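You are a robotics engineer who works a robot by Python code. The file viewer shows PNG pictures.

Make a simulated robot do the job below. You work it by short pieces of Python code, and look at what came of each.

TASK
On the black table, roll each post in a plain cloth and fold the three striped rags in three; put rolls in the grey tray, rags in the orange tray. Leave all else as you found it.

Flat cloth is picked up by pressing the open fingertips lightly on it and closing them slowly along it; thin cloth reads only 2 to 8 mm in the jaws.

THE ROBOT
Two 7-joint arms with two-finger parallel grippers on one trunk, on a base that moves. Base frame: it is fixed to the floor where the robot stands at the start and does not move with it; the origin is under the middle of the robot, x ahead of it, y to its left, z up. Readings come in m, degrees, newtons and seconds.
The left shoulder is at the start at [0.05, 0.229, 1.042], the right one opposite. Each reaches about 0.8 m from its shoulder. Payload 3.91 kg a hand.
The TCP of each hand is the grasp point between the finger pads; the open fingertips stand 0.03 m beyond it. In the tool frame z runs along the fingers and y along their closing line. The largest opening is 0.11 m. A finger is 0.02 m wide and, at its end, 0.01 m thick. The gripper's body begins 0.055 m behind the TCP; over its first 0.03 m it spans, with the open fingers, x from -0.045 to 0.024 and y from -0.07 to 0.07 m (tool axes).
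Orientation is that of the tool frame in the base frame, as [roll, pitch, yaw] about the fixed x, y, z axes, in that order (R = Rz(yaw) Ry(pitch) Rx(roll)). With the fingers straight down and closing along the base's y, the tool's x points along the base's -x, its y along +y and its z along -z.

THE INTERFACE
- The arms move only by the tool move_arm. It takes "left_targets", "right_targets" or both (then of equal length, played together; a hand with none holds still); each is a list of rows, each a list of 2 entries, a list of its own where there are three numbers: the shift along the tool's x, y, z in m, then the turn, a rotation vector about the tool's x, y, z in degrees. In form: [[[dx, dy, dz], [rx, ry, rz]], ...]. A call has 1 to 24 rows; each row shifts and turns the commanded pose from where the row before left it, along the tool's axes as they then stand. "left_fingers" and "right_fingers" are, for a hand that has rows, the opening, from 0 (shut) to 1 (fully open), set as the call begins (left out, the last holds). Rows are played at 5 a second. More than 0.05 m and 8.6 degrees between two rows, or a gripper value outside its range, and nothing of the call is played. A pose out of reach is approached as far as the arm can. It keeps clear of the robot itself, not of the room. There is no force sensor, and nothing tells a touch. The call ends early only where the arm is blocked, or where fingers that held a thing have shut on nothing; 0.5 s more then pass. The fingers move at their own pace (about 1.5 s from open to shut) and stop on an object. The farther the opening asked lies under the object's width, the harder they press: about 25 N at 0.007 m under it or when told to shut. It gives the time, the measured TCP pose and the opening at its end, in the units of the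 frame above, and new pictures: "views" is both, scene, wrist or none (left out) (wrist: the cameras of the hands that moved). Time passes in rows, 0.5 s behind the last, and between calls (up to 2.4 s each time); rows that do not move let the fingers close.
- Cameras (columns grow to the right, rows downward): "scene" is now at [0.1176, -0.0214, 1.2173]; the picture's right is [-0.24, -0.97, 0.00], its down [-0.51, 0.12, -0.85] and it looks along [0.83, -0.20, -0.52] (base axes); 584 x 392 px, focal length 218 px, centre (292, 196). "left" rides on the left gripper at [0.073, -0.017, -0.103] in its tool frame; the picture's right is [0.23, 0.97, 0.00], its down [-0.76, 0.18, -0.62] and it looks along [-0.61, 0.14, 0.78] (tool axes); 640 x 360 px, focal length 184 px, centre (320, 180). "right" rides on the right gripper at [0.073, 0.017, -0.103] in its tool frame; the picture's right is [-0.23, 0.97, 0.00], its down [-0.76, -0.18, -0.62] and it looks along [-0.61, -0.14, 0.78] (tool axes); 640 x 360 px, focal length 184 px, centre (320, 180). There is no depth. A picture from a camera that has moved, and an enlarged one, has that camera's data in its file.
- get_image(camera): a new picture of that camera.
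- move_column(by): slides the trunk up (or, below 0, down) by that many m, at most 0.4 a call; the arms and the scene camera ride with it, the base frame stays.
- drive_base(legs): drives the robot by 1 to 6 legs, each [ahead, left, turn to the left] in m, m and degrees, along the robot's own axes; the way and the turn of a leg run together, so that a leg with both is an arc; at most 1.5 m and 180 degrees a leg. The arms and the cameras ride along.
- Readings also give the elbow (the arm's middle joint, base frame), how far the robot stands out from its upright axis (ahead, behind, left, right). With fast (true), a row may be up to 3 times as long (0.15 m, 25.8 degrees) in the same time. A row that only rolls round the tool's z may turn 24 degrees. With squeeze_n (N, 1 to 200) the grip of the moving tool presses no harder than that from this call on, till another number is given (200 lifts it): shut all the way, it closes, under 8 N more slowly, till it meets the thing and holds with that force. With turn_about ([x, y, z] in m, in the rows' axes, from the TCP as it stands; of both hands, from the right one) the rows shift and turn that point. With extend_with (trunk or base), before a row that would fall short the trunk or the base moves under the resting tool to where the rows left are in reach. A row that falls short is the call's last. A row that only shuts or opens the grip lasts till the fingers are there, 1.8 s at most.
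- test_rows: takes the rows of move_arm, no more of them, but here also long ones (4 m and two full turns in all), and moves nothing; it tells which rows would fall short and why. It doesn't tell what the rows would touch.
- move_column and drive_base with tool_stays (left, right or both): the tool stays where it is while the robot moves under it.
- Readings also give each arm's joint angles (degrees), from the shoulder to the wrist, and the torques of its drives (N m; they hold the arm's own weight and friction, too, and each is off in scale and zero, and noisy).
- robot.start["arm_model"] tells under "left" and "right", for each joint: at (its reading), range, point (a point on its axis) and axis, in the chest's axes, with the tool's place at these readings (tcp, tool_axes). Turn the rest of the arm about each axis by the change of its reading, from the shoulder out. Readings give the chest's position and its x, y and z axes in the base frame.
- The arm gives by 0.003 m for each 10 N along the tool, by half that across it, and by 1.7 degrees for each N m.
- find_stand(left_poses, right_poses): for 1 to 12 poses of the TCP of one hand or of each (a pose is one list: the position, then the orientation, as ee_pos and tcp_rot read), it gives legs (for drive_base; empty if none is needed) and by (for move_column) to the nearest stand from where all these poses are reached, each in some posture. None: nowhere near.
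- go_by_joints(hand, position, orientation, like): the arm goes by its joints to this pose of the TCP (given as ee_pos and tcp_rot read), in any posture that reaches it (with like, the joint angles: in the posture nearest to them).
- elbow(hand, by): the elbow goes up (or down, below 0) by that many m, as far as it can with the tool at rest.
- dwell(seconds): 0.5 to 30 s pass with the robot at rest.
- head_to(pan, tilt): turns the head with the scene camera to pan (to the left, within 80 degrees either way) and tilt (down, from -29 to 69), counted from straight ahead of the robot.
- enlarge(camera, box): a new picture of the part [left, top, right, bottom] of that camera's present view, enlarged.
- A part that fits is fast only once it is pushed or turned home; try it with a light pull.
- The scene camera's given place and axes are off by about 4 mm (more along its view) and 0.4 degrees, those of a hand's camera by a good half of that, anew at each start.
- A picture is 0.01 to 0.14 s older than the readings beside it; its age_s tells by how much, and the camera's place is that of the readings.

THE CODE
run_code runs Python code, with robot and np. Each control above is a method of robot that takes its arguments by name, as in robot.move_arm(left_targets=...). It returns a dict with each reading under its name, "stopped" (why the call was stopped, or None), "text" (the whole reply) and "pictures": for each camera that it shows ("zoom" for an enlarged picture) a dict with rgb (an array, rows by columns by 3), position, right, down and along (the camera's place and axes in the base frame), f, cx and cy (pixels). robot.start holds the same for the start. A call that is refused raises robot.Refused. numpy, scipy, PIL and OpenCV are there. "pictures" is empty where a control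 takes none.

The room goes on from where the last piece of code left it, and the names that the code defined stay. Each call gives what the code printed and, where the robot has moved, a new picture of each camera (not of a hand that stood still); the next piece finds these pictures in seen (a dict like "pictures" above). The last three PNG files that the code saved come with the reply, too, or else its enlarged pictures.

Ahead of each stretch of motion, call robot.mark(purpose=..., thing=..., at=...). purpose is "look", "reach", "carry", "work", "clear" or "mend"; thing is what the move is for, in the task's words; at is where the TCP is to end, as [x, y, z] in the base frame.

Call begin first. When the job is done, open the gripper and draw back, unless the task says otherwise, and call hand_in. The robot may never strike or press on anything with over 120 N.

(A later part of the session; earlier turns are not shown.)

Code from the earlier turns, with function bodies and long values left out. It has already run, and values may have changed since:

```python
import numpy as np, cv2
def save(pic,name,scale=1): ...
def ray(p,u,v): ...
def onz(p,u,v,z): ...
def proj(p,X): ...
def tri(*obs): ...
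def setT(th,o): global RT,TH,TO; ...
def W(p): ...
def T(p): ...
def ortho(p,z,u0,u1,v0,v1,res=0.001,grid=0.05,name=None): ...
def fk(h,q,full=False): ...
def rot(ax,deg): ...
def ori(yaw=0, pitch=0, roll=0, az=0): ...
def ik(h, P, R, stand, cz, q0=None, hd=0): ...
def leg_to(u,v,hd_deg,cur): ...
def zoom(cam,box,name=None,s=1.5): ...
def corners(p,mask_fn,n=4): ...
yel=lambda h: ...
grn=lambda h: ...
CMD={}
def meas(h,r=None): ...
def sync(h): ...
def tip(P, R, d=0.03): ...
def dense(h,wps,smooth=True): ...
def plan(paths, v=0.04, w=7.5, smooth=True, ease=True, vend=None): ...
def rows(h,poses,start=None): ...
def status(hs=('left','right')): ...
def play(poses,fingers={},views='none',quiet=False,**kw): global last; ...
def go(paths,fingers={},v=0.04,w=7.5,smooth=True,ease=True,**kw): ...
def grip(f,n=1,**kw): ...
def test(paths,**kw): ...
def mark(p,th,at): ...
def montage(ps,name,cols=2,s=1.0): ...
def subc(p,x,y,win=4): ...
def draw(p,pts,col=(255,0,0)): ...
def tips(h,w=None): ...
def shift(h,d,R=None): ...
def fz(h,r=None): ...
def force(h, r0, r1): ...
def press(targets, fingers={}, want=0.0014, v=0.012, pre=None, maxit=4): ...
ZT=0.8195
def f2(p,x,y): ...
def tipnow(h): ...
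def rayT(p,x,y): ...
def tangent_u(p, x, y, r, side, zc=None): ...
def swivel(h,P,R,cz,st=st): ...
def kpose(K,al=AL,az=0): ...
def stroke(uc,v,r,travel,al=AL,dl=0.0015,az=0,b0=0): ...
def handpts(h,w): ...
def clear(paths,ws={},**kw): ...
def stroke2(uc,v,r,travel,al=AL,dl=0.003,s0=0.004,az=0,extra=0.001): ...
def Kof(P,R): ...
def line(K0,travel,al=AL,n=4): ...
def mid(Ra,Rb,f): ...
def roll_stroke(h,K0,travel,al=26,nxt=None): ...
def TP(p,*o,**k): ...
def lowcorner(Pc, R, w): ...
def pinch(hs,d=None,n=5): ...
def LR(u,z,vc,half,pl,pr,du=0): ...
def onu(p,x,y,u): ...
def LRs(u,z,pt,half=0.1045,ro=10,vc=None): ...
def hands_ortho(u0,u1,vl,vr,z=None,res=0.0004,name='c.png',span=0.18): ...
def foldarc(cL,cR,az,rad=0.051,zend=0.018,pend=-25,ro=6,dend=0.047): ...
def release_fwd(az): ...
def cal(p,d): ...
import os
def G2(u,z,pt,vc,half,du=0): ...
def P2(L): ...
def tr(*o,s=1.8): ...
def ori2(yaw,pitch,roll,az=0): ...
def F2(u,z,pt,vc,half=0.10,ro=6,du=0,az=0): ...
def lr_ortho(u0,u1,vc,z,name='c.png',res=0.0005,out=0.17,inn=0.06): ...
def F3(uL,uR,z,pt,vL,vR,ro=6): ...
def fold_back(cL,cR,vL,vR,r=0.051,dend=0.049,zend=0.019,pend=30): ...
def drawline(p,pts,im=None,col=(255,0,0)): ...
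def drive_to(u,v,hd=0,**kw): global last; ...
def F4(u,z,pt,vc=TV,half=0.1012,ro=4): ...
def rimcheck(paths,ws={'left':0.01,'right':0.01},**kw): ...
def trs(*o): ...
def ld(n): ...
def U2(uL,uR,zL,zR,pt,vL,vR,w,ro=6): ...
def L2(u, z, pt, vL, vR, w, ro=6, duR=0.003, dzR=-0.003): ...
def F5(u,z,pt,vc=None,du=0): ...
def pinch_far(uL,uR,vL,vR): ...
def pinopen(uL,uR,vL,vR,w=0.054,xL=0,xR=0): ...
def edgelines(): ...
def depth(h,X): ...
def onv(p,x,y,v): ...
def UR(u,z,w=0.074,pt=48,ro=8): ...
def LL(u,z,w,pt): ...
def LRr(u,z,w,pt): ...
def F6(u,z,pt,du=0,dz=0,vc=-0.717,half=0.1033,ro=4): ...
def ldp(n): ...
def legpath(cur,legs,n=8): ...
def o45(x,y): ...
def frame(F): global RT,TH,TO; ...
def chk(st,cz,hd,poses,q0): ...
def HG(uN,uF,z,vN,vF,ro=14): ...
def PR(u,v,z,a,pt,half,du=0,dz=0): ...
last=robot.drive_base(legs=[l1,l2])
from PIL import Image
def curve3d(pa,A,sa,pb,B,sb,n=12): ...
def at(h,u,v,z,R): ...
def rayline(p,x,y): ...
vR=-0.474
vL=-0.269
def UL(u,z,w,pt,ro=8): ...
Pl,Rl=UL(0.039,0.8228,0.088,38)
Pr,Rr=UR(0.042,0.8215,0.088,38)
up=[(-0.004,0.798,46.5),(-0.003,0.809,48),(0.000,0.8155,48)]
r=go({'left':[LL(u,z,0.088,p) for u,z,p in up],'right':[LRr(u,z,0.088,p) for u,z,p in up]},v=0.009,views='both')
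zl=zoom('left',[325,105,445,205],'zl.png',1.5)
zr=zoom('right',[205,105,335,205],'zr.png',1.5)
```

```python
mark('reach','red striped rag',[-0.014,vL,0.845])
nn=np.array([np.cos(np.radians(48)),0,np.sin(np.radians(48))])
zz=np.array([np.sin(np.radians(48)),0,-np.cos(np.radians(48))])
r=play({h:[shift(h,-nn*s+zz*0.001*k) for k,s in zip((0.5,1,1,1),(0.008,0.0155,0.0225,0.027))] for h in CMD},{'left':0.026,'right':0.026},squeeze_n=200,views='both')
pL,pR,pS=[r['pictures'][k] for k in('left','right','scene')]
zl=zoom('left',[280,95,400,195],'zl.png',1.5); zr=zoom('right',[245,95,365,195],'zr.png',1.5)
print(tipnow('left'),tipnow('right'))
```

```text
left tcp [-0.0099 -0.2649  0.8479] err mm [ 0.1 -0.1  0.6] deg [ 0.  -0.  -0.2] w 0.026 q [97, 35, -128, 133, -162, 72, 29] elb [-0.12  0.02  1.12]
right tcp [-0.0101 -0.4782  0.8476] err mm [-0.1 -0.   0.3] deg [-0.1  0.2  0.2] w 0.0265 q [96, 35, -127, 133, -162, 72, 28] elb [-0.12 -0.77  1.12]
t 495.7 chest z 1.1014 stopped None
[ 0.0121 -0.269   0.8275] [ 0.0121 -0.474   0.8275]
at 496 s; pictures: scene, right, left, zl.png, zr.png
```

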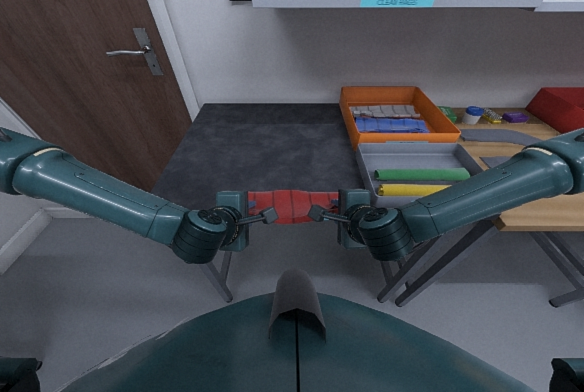

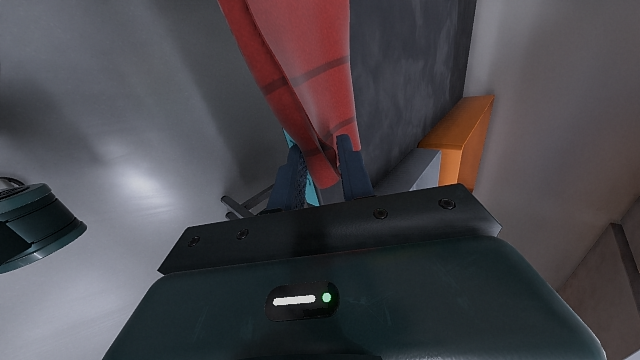

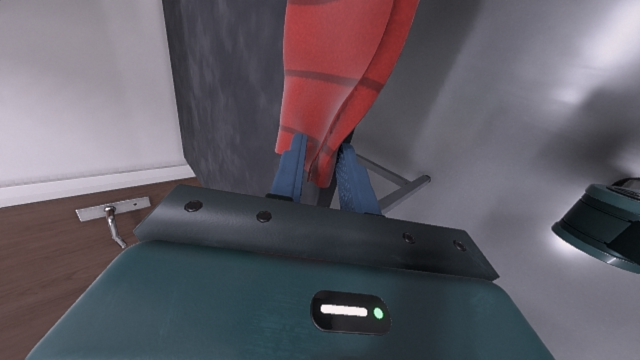

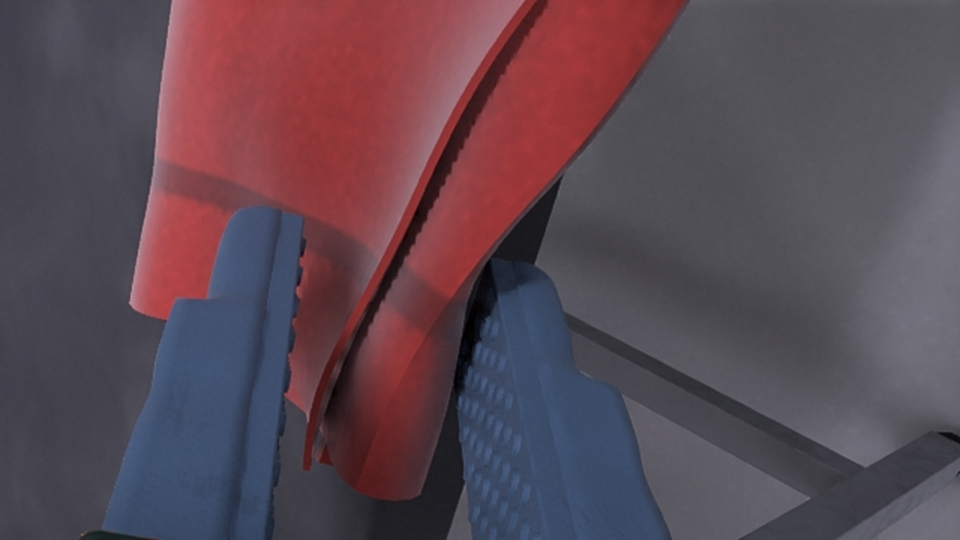

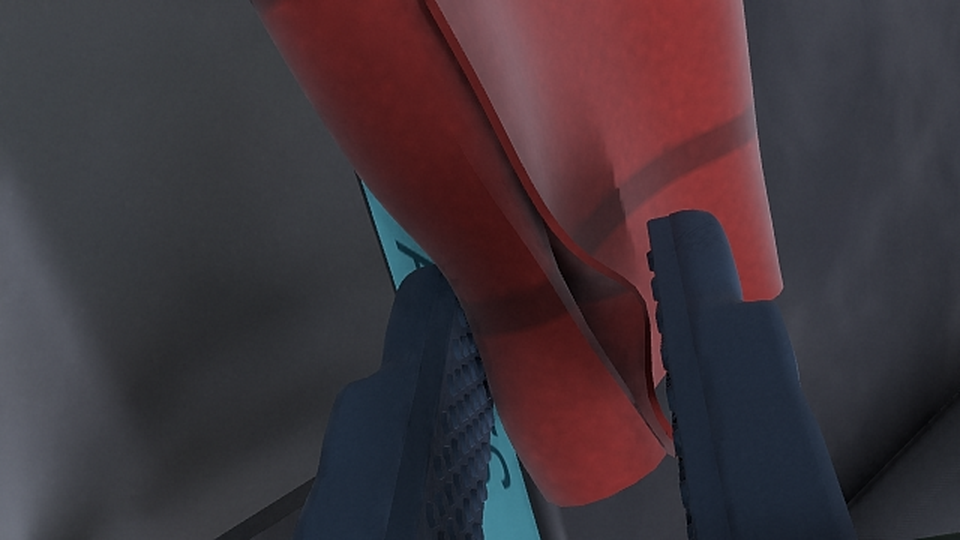

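```python
ps=P2([F3(0.0108,0.0108,0.8258,47.3,vL,vR,8),F3(0.0095,0.0095,0.8245,46.5,vL,vR,8),F3(0.0095,0.0095,0.8245,46.5,vL,vR,8)])
r=play(ps,{'left':0,'right':0},squeeze_n=25,views='both')
pL,pR,pS=[r['pictures'][k] for k in('left','right','scene')]
zl=zoom('left',[280,95,400,195],'zl.png',1.5); zr=zoom('right',[245,95,365,195],'zr.png',1.5)
```

```text
left tcp [-0.0114 -0.2657  0.8467] err mm [ 0.6 -0.9  1.8] deg [-0.  -0.1 -0.1] w 0.0045 q [97, 35, -127, 133, -160, 71, 28] elb [-0.12  0.02  1.12]
right tcp [-0.0116 -0.4777  0.8469] err mm [0.4 0.5 2. ] deg [ 0.  -0.3  0.1] w 0.0053 q [96, 35, -126, 133, -160, 72, 28] elb [-0.12 -0.77  1.12]
t 496.7 chest z 1.1015 stopped None
at 497 s; pictures: scene, right, left, zl.png, zr.png
```

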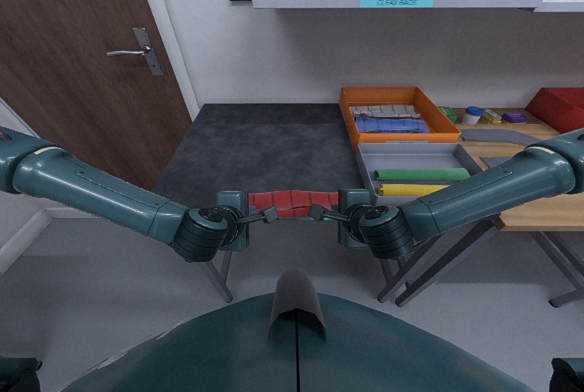

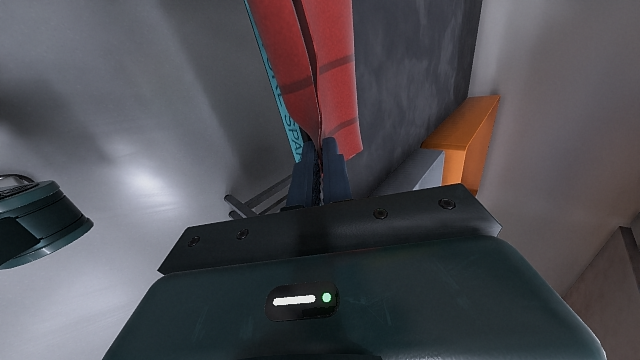

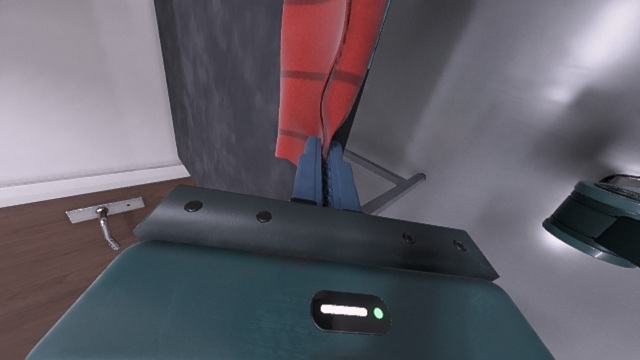

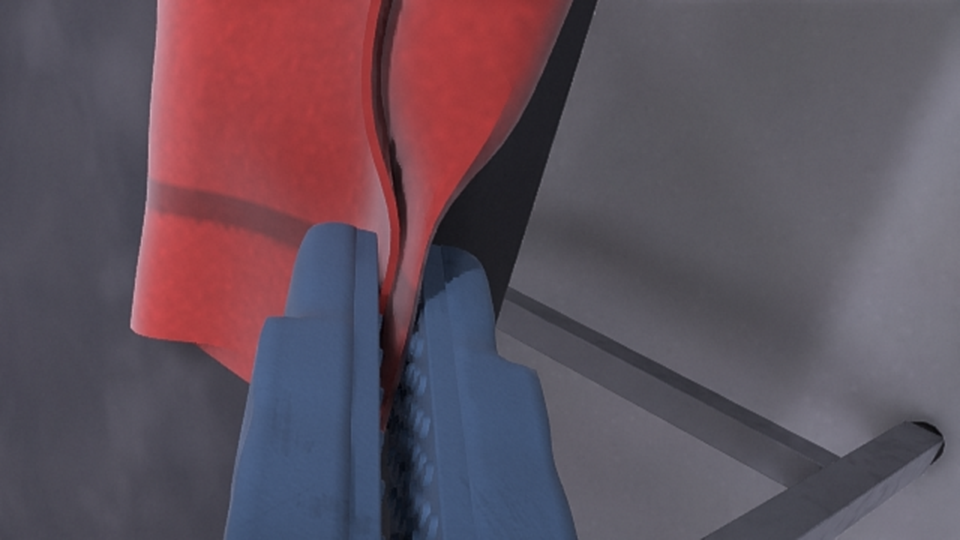

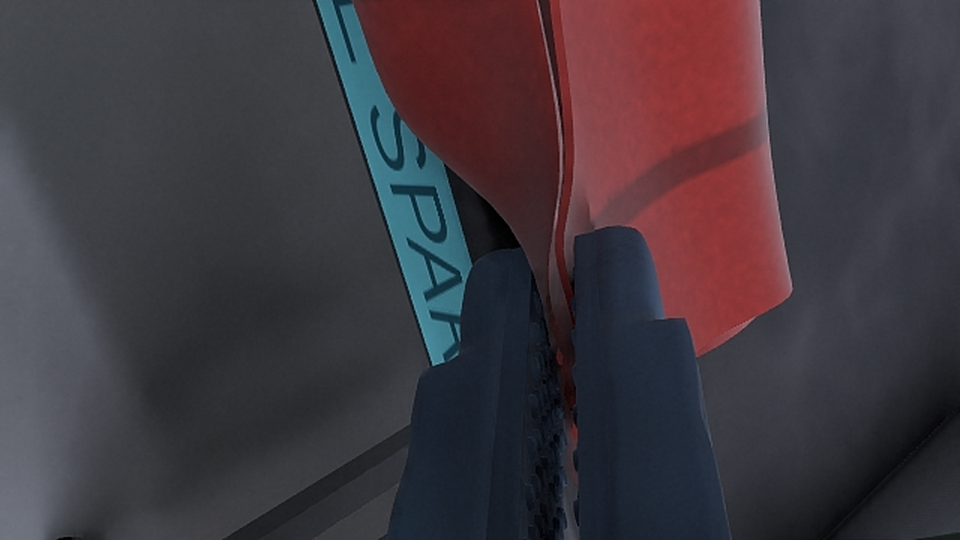

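```python
mark('carry','red striped rag',[0.029,vL,1.006])
path=P2([F3(0.014,0.014,ZT+0.035,47,vL,vR,8),F3(0.04,0.04,0.92,46,vL,vR,7),F3(0.05,0.05,0.985,45,vL,vR,6)])
r=go(path,v=[0.012,0.02,0.025],views='both')
pL,pR,pS=[r['pictures'][k] for k in('left','right','scene')]
zS=zoom('scene',[210,80,380,200],'zS.png',1.8)
zl=zoom('left',[230,0,450,200],None); zr=zoom('right',[190,0,410,200],None)
montage([zl['rgb'],zr['rgb']],'c2.png',cols=2)
```

```text
left tcp [ 0.0289 -0.2662  1.0064] err mm [-0.  -0.4  0.3] deg [ 0.  -0.  -0.1] w 0.004 q [122, 39, -115, 129, -121, 66, 8] elb [-0.16  0.04  1.23]
right tcp [ 0.0287 -0.4775  1.0063] err mm [-0.2 -0.3  0.2] deg [ 0.1 -0.2  0.3] w 0.0043 q [120, 39, -114, 130, -122, 67, 8] elb [-0.16 -0.78  1.22]
t 499.6 chest z 1.1008 stopped None
at 500 s; pictures: scene, right, left, zS.png, c2.png
```

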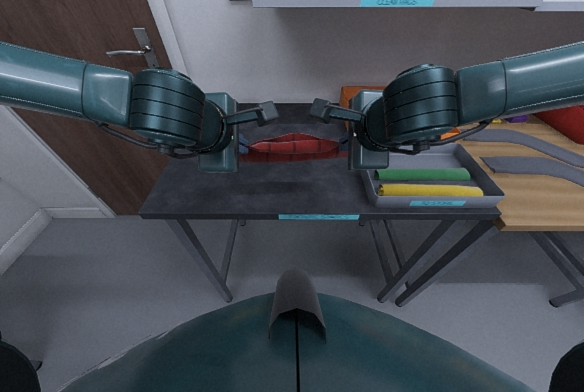

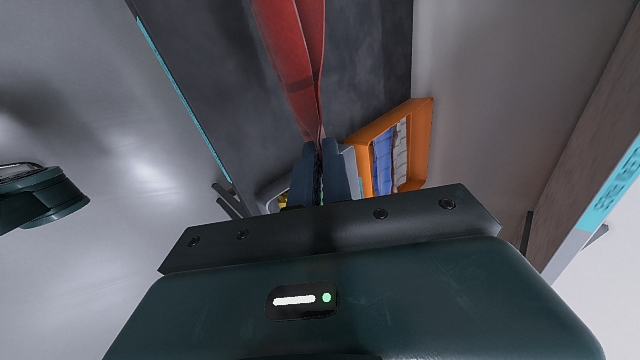

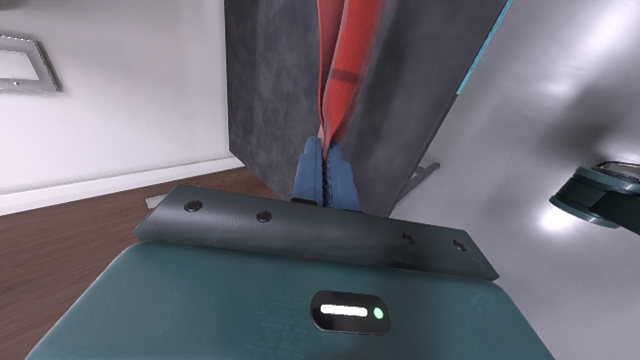

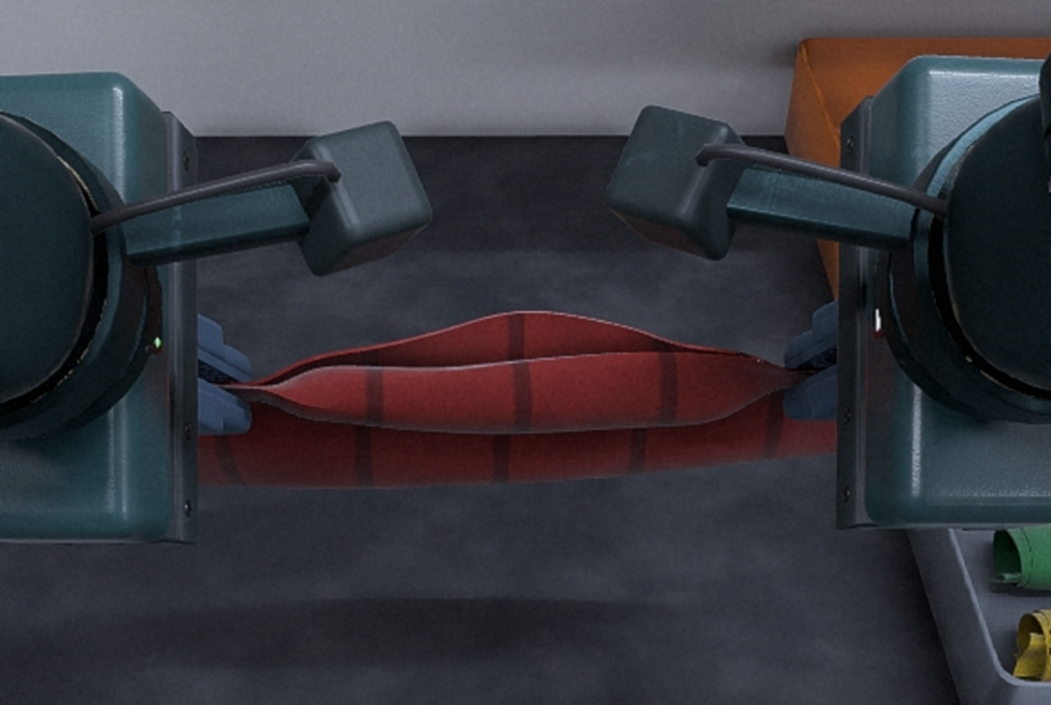

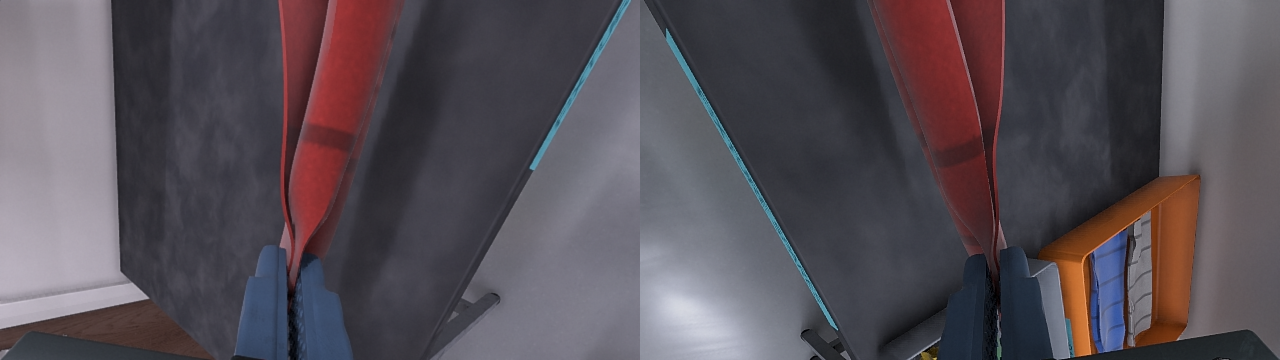

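```python
mark('carry','red striped rag',[0.17,-0.61,1.006])
drive_to(-0.285,-0.716)
status()
pS=last['pictures']['scene']
pL,pR=[robot.get_image(camera=k)['pictures'][k] for k in('left','right')]
print(tipnow('left'),tipnow('right'))
zS=zoom('scene',[190,60,400,220],'zS.png',1.8)
hands_ortho(0.2,0.5,tipnow('left')[1],tipnow('right')[1],z=0.832,res=0.0005,span=0.24)
```

```text
[ 0.146 -0.343 -0.   ] None [0.2027, -0.2944, -22.9] [-0.284 -0.713  1.101]
left tcp [ 0.1762 -0.6078  1.0067] err mm [0. 0. 0.] deg [0. 0. 0.] w 0.004 q [122, 39, -115, 129, -122, 66, 8] elb [-0.01 -0.3   1.23]
right tcp [ 0.1756 -0.8186  1.0065] err mm [0. 0. 0.] deg [0. 0. 0.] w 0.0043 q [120, 39, -114, 130, -122, 67, 8] elb [-0.01 -1.12  1.22]
t 503.2 chest z 1.1008 stopped None
[ 0.1973 -0.6111  0.9857] [ 0.1967 -0.8154  0.9855]
at 503 s; pictures: scene, right, left, zS.png, c.png
```

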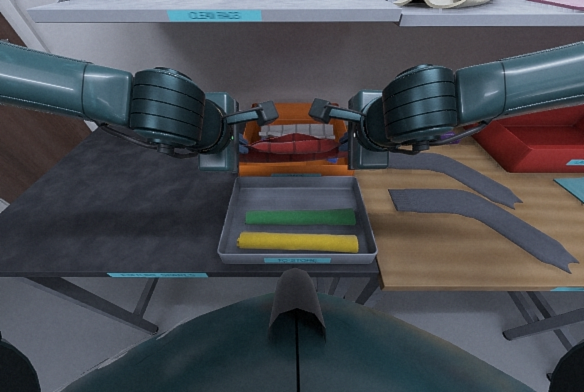

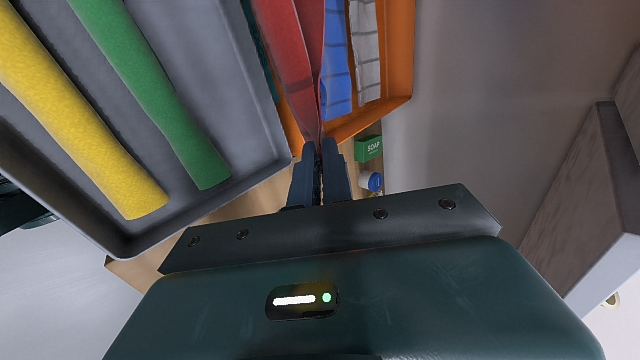

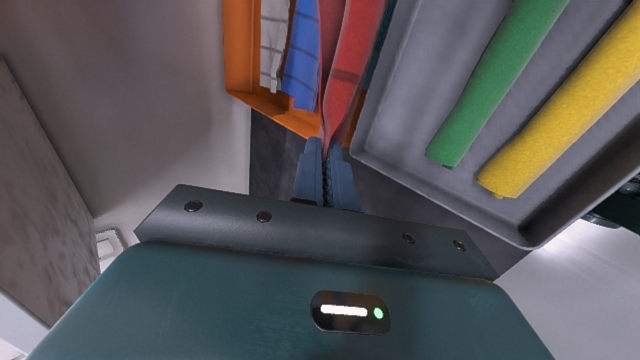

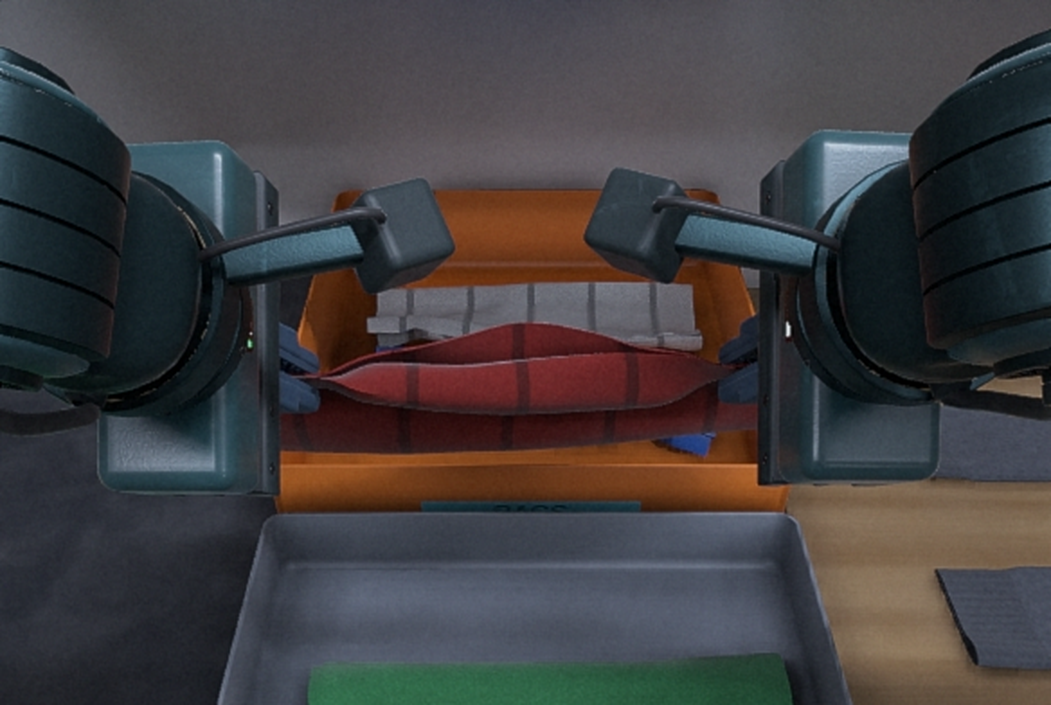

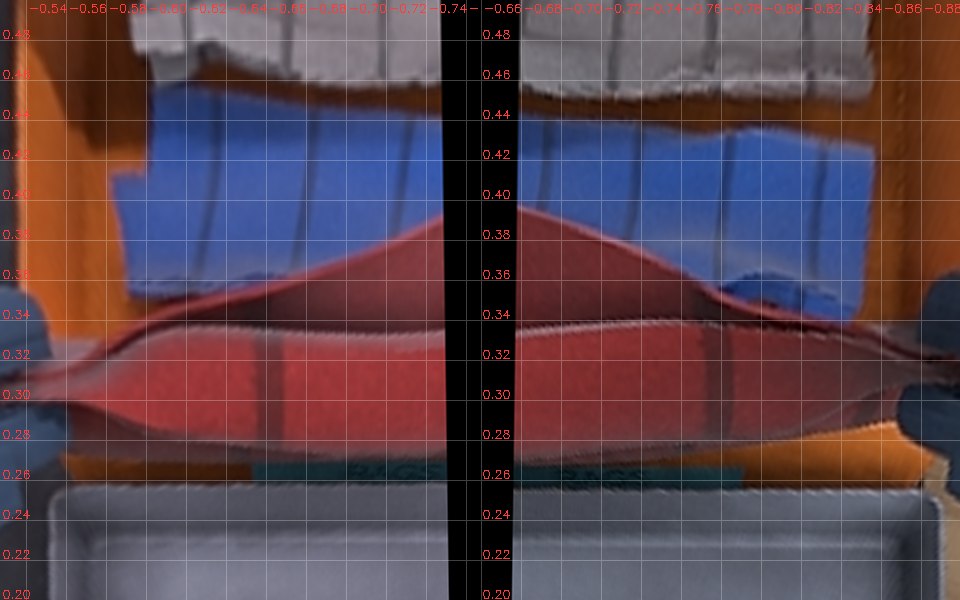

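```python
def onz(p,x,y,z):
    o,d=ray(p,x,y); return np.round(T(o+d*(z-o[2])/d[2]),4)
for nm,x,y,z in(('front rim L',300,464,0.886),('front rim R',750,464,0.886),('far L',338,190,0.886),('far R',715,190,0.886),('grey far rim',520,513,0.86)):
    print(nm,onz(zS,x/1.8,y/1.8,z))
ortho(pL,0.886,0.2,0.4,-0.70,-0.52,res=0.0004,grid=0.02,name='t1.png');ortho(pR,0.886,0.2,0.4,-0.92,-0.74,res=0.0004,grid=0.02,name='t2.png')
montage([np.array(Image.open(n)) for n in('t1.png','t2.png')],'c.png',cols=2); os.remove('t1.png'); os.remove('t2.png')
zl=zoom('left',[280,40,400,170],'zl.png',1.5); zr=zoom('right',[240,40,360,170],'zr.png',1.5)
```

```text
front rim L [ 0.2606 -0.5901  0.886 ]
front rim R [ 0.2601 -0.8537  0.886 ]
far L [ 0.6107 -0.5704  0.886 ]
far R [ 0.6102 -0.8832  0.886 ]
grey far rim [ 0.2464 -0.719   0.86  ]
at 503 s; pictures: c.png, zl.png, zr.png
```

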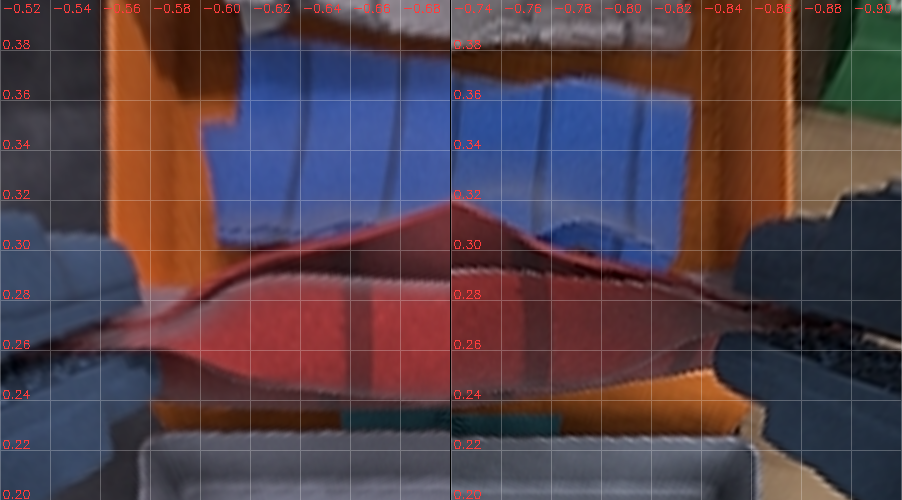

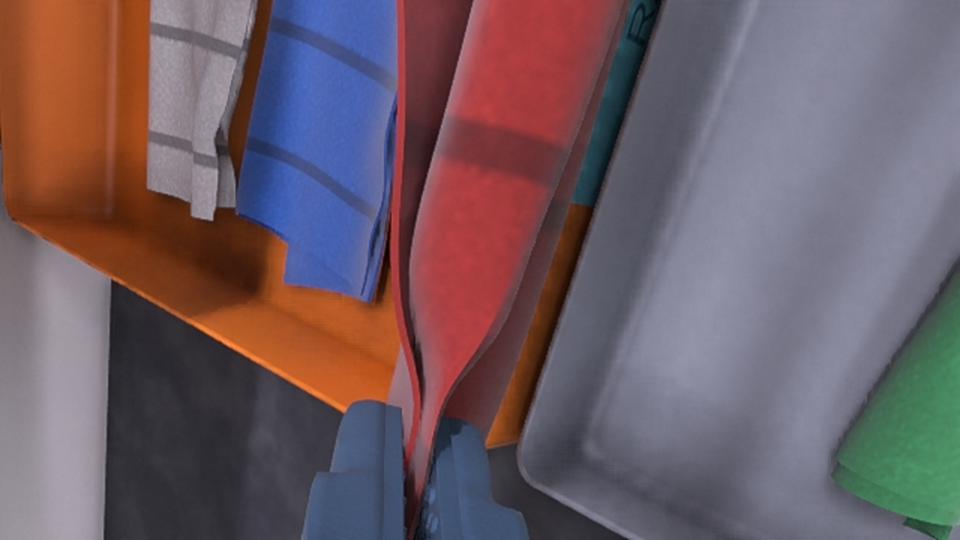

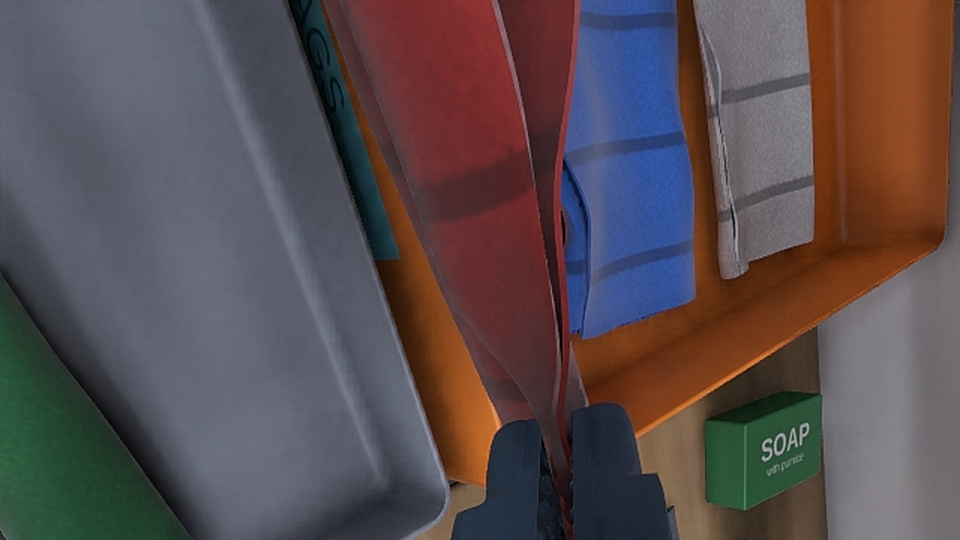

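```python
def F7(u,z,pt,du=0): return F6(u,z,pt,du,0,vc=-0.720,half=0.1022,ro=5)
p1=[F7(0.275,0.975,45),F7(0.334,0.928,45,0.004),F7(0.335,0.897,44,0.005),F7(0.326,0.873,37,0.003)]
p2=[F7(0.314,0.851,27,0.001),F7(0.304,0.835,19,0.001)]
path=P2(p1+p2); vv=[0.028,0.022,0.013,0.011,0.011,0.009]
test(path,v=vv); clear(path,v=vv); rimcheck(path,v=vv)
def rimgap(poses,w=0.004,ur=0.258):
    out=[]
    for P,R in poses:
        x=R.T@(np.array([ur,P[1],0.886])-P); s=0.03-x[2]
        prof=np.array([[w/2+t,0.03-q] for q,t in((0,0.01),(0.02,0.011),(0.022,0.0135),(0.065,0.0145),(0.072,0.022),(0.085,0.022))]+[[0.07,-0.055],[0.07,-0.11]])
        pp=np.concatenate([np.linspace(a,b,20) for a,b in zip(prof[:-1],prof[1:])])
        out.append(np.hypot(pp[:,0]-abs(x[1]),pp[:,1]-x[2]).min())
    return np.round(out,3)
print(rimgap(plan(path,vv)['right']))
```

```text
16 rows: every row is in reach
left lowest tip 0.830 body 0.890 highest under shelf 1.092 max u 0.349
right lowest tip 0.830 body 0.890 highest under shelf 1.092 max u 0.342
rows 16 hand gap 0.023
nearest to the tray wall 0.017 ('left', array([ 0.255, -0.565,  0.903]))
[0.104 0.09  0.082 0.078 0.075 0.073 0.065 0.055 0.047 0.04  0.032 0.026 0.02  0.015 0.01  0.008]
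at 503 s; pictures: scene
```

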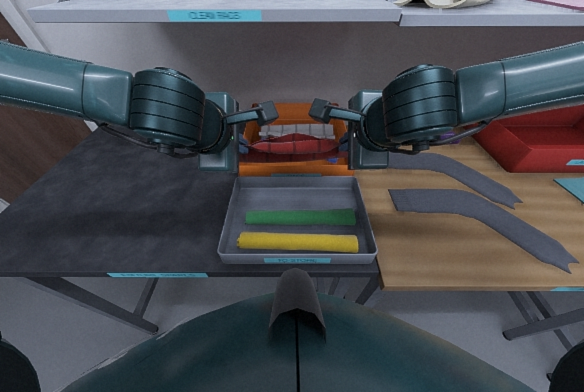

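```python
mark('carry','red striped rag',[0.296,-0.616,0.863])
r=go(P2(p1),v=vv[:4],views='both')
pL,pR,pS=[r['pictures'][k] for k in('left','right','scene')]
zS=zoom('scene',[220,90,370,200],'zS.png',1.8)
hands_ortho(0.22,0.46,-0.618,-0.822,z=0.832,res=0.0004,span=0.2)
```

```text
left tcp [ 0.311  -0.6158  0.8965] err mm [ 0.  -0.6 -0.4] deg [-0.1  0.   0. ] w 0.004 q [104, 26, -119, 93, -117, 50, -9] elb [ 0.05 -0.36  1.16]
right tcp [ 0.3051 -0.8253  0.897 ] err mm [ 0.1 -0.6  0.1] deg [ 0.2 -0.1 -0.2] w 0.0043 q [104, 29, -118, 96, -118, 50, -9] elb [ 0.04 -1.08  1.16]
t 506.2 chest z 1.1007 stopped None
at 506 s; pictures: scene, right, left, zS.png, c.png
```

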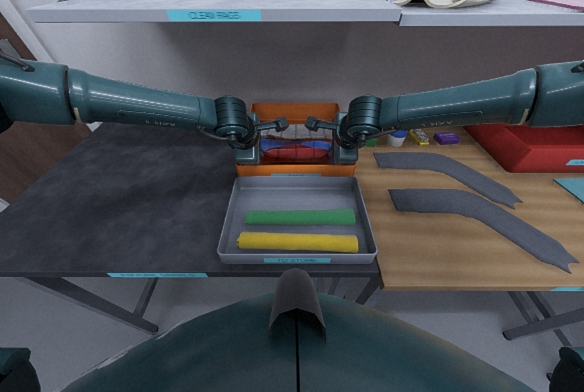

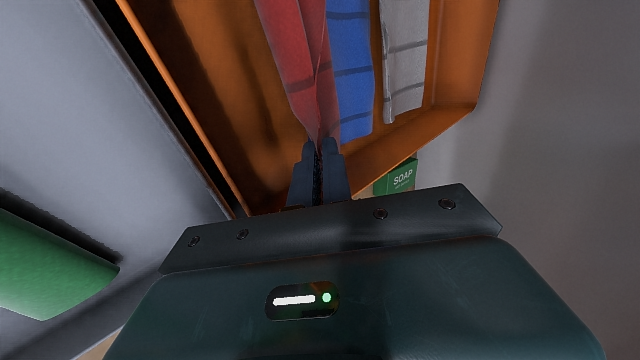

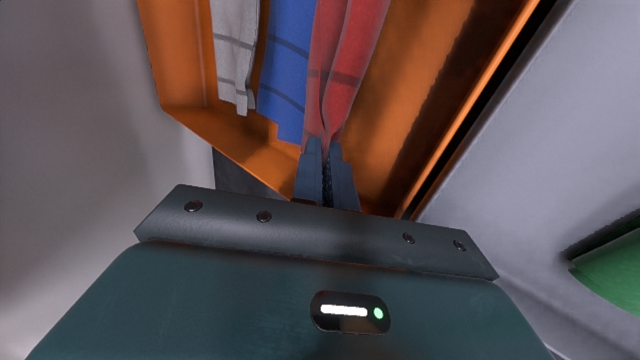

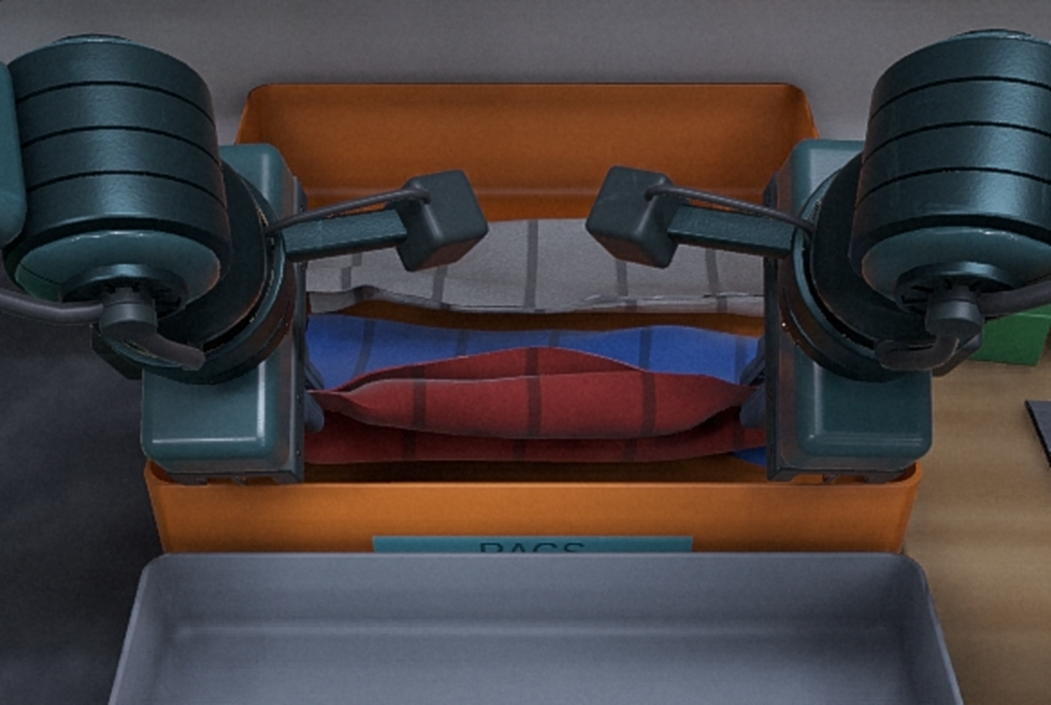

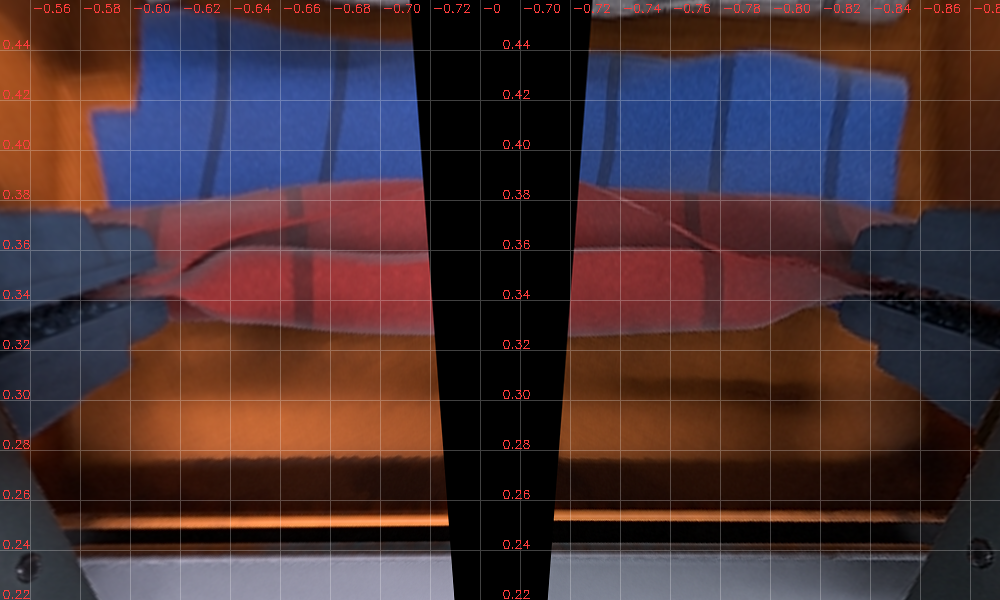

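```python
r=go(P2(p2),v=vv[4:],views='both')
pL,pR,pS=[r['pictures'][k] for k in('left','right','scene')]
zS=zoom('scene',[220,90,370,200],'zS.png',1.8)
hands_ortho(0.22,0.46,-0.618,-0.822,z=0.836,res=0.0004,span=0.2)
```

```text
left tcp [ 0.2952 -0.6165  0.8649] err mm [-0.1 -1.3  1.6] deg [-0.1 -0.   0. ] w 0.0045 q [100, 23, -116, 83, -93, 56, -29] elb [ 0.06 -0.38  1.14]
right tcp [ 0.2934 -0.8245  0.8655] err mm [0.1 0.3 2.2] deg [ 0.4 -0.2  0.2] w 0.0043 q [100, 26, -115, 84, -93, 55, -30] elb [ 0.05 -1.06  1.14]
t 507.7 chest z 1.1008 stopped None
at 508 s; pictures: scene, right, left, zS.png, c.png
```

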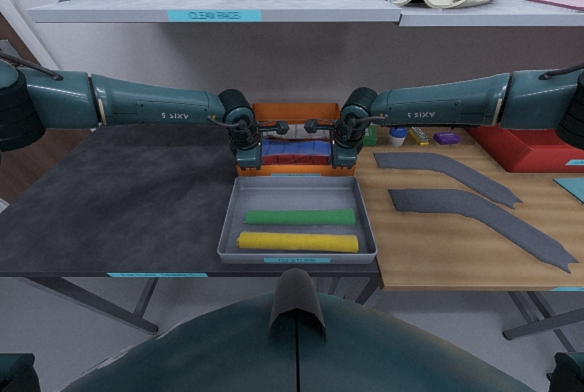

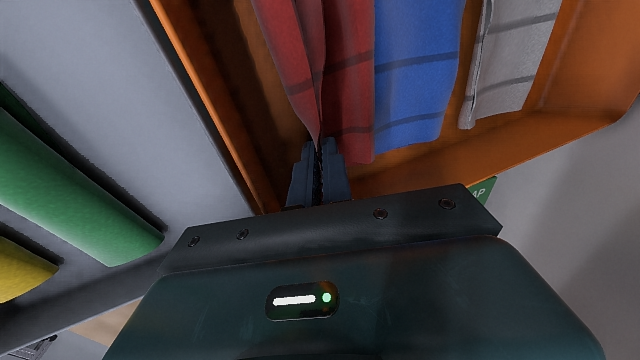

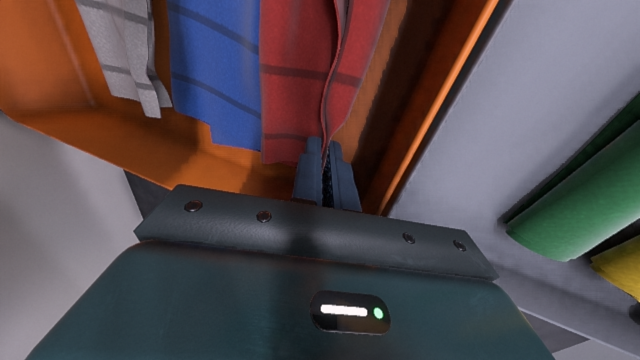

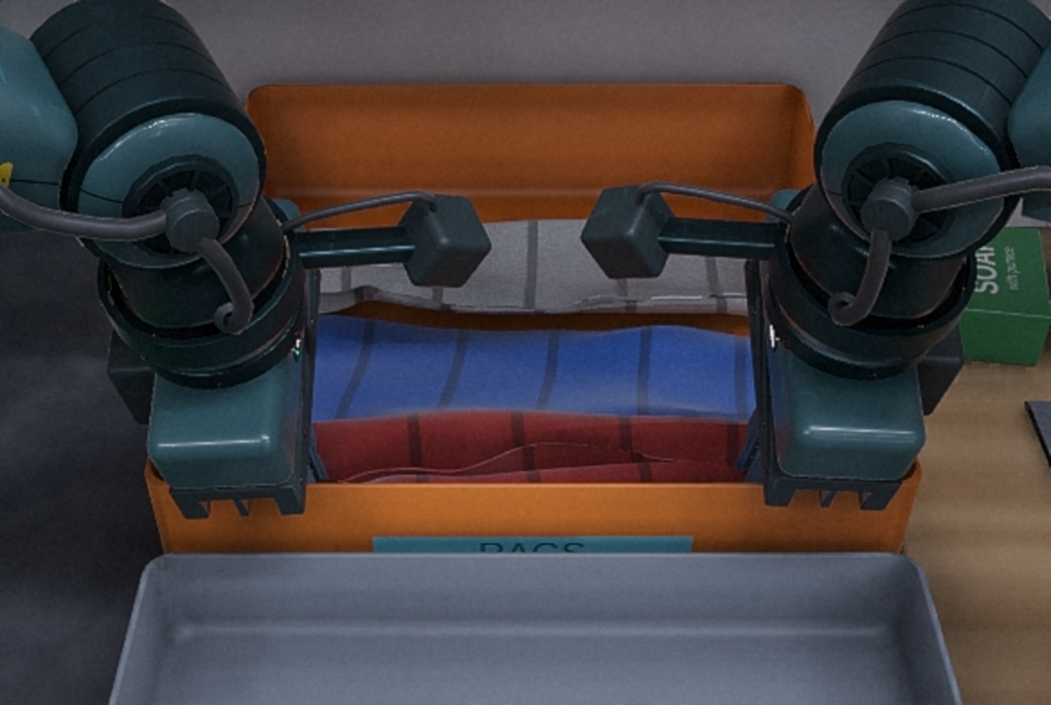

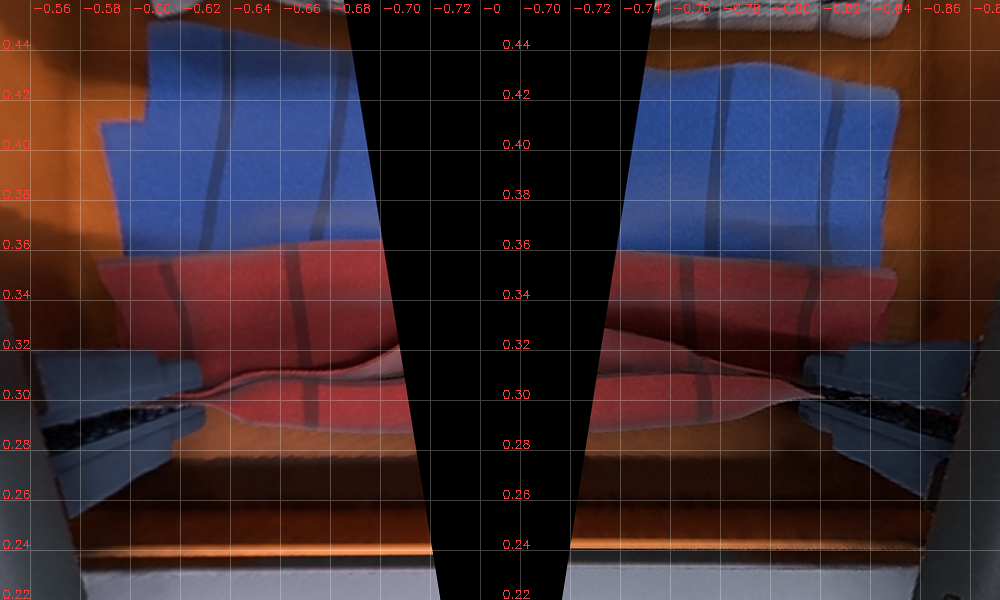

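```python
rel=[F7(0.3085,0.8405,19,0.001),F7(0.3075,0.845,19,0.001),F7(0.304,0.855,19,0.001),F7(0.299,0.867,20),F7(0.295,0.878,21)]
ps=P2(rel); print(rimgap(ps['right'],w=0.02))
mark('clear','red striped rag',[0.284,-0.616,0.906])
r=play(ps,{'left':0.02,'right':0.02},squeeze_n=200,views='both')
pL,pR,pS=[r['pictures'][k] for k in('left','right','scene')]
zS=zoom('scene',[220,90,370,200],'zS.png',1.8)
hands_ortho(0.22,0.46,-0.618,-0.822,z=0.836,res=0.0004,span=0.2)
```

```text
[0.008 0.008 0.008 0.008 0.008]
left tcp [ 0.2849 -0.6157  0.906 ] err mm [ 0.6 -0.5  0.1] deg [-0.1 -0.  -0. ] w 0.0205 q [106, 26, -116, 89, -92, 57, -26] elb [ 0.05 -0.37  1.17]
right tcp [ 0.2838 -0.8251  0.9059] err mm [-0.5 -0.3 -0. ] deg [ 0.  -0.1 -0.1] w 0.0203 q [106, 28, -116, 90, -93, 57, -27] elb [ 0.04 -1.07  1.17]
t 509.4 chest z 1.1008 stopped None
at 509 s; pictures: scene, right, left, zS.png, c.png
```

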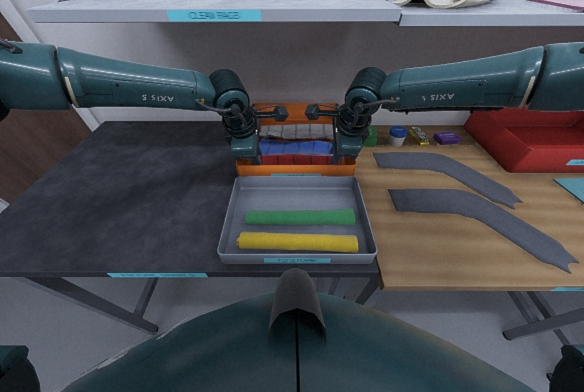

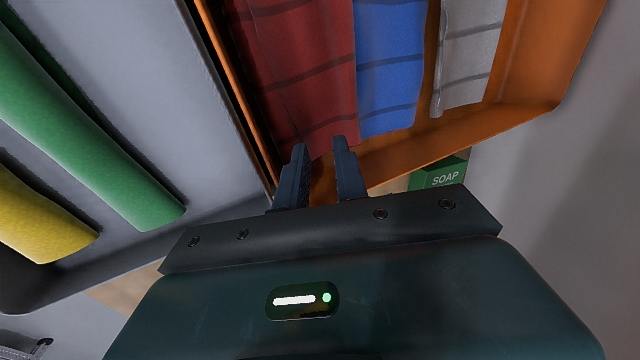

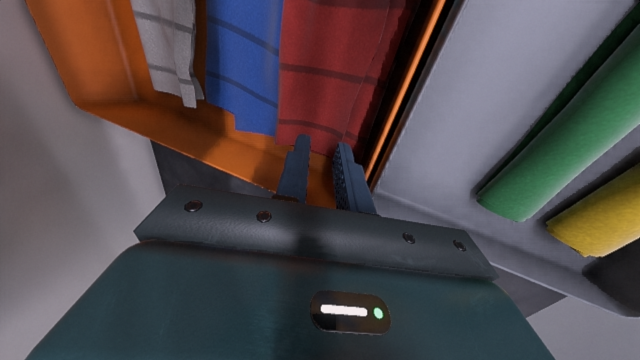

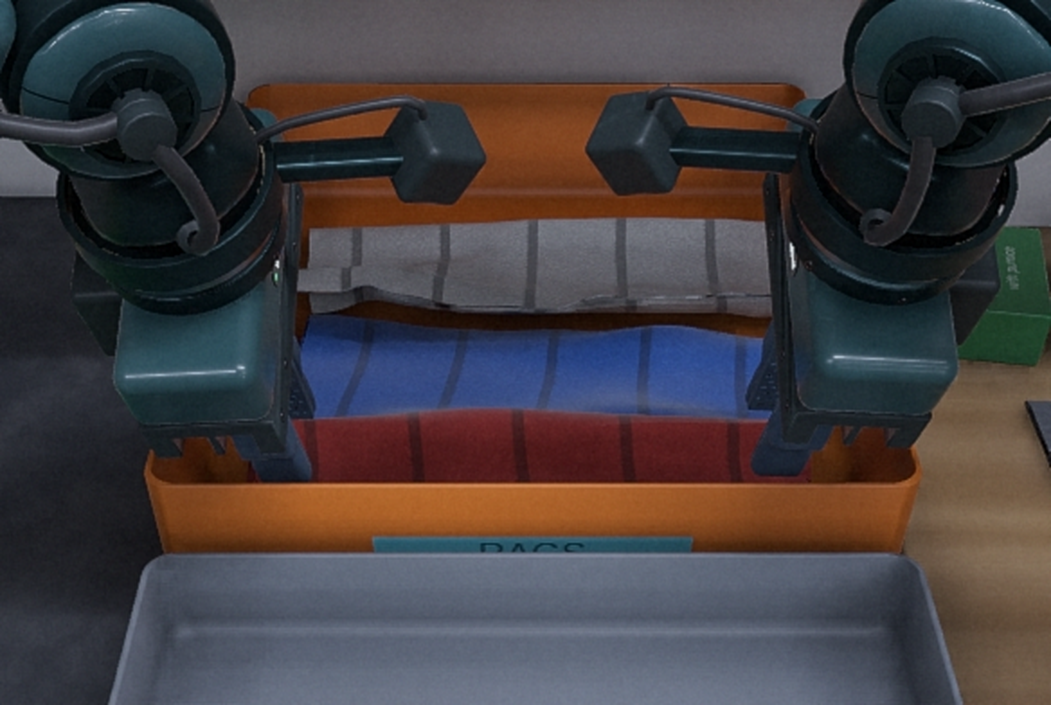

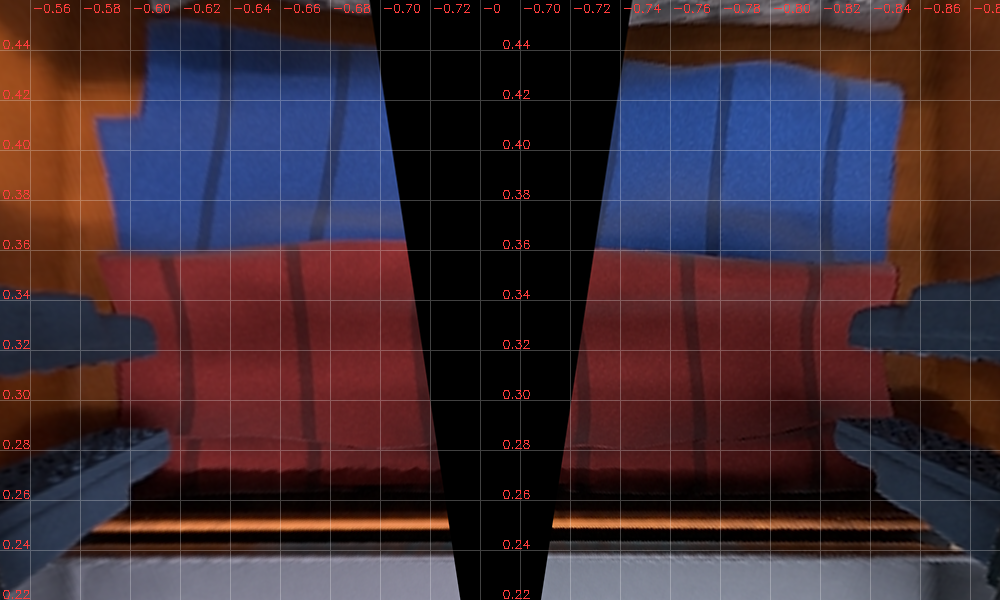

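```python
mark('clear','red striped rag',[0.225,-0.616,0.99])
path=P2([F7(0.286,0.912,23),F7(0.240,0.965,28)])
clear(path,ws={'left':0.02,'right':0.02},v=0.022); print(rimgap(plan(path,0.022)['right'],w=0.02))
r=go(path,v=0.022,views='both')
pL,pR,pS=[r['pictures'][k] for k in('left','right','scene')]
zl=zoom('left',[130,0,400,170],'zl.png',1.7); zr=zoom('right',[240,0,510,170],'zr.png',1.7)
lr_ortho(0.02,0.62,-0.72,0.832,res=0.0008,out=0.19,inn=0.03)
```

```text
left lowest tip 0.882 body 0.941 highest under shelf 1.102 max u 0.328
right lowest tip 0.882 body 0.941 highest under shelf 1.102 max u 0.328
rows 6 hand gap 0.023
[0.013 0.019 0.033 0.05  0.069 0.078]
left tcp [ 0.2264 -0.6153  0.9916] err mm [ 0.4 -0.1  0.2] deg [-0.2 -0.1 -0.1] w 0.0205 q [118, 33, -113, 108, -97, 63, -14] elb [ 0.01 -0.33  1.22]
right tcp [ 0.2262 -0.8256  0.9911] err mm [ 0.2 -0.7 -0.3] deg [ 0.2 -0.  -0.2] w 0.0203 q [118, 35, -113, 109, -97, 63, -15] elb [ 0.   -1.11  1.22]
t 511.1 chest z 1.1014 stopped None
at 511 s; pictures: scene, right, left, zl.png, zr.png, c.png
```

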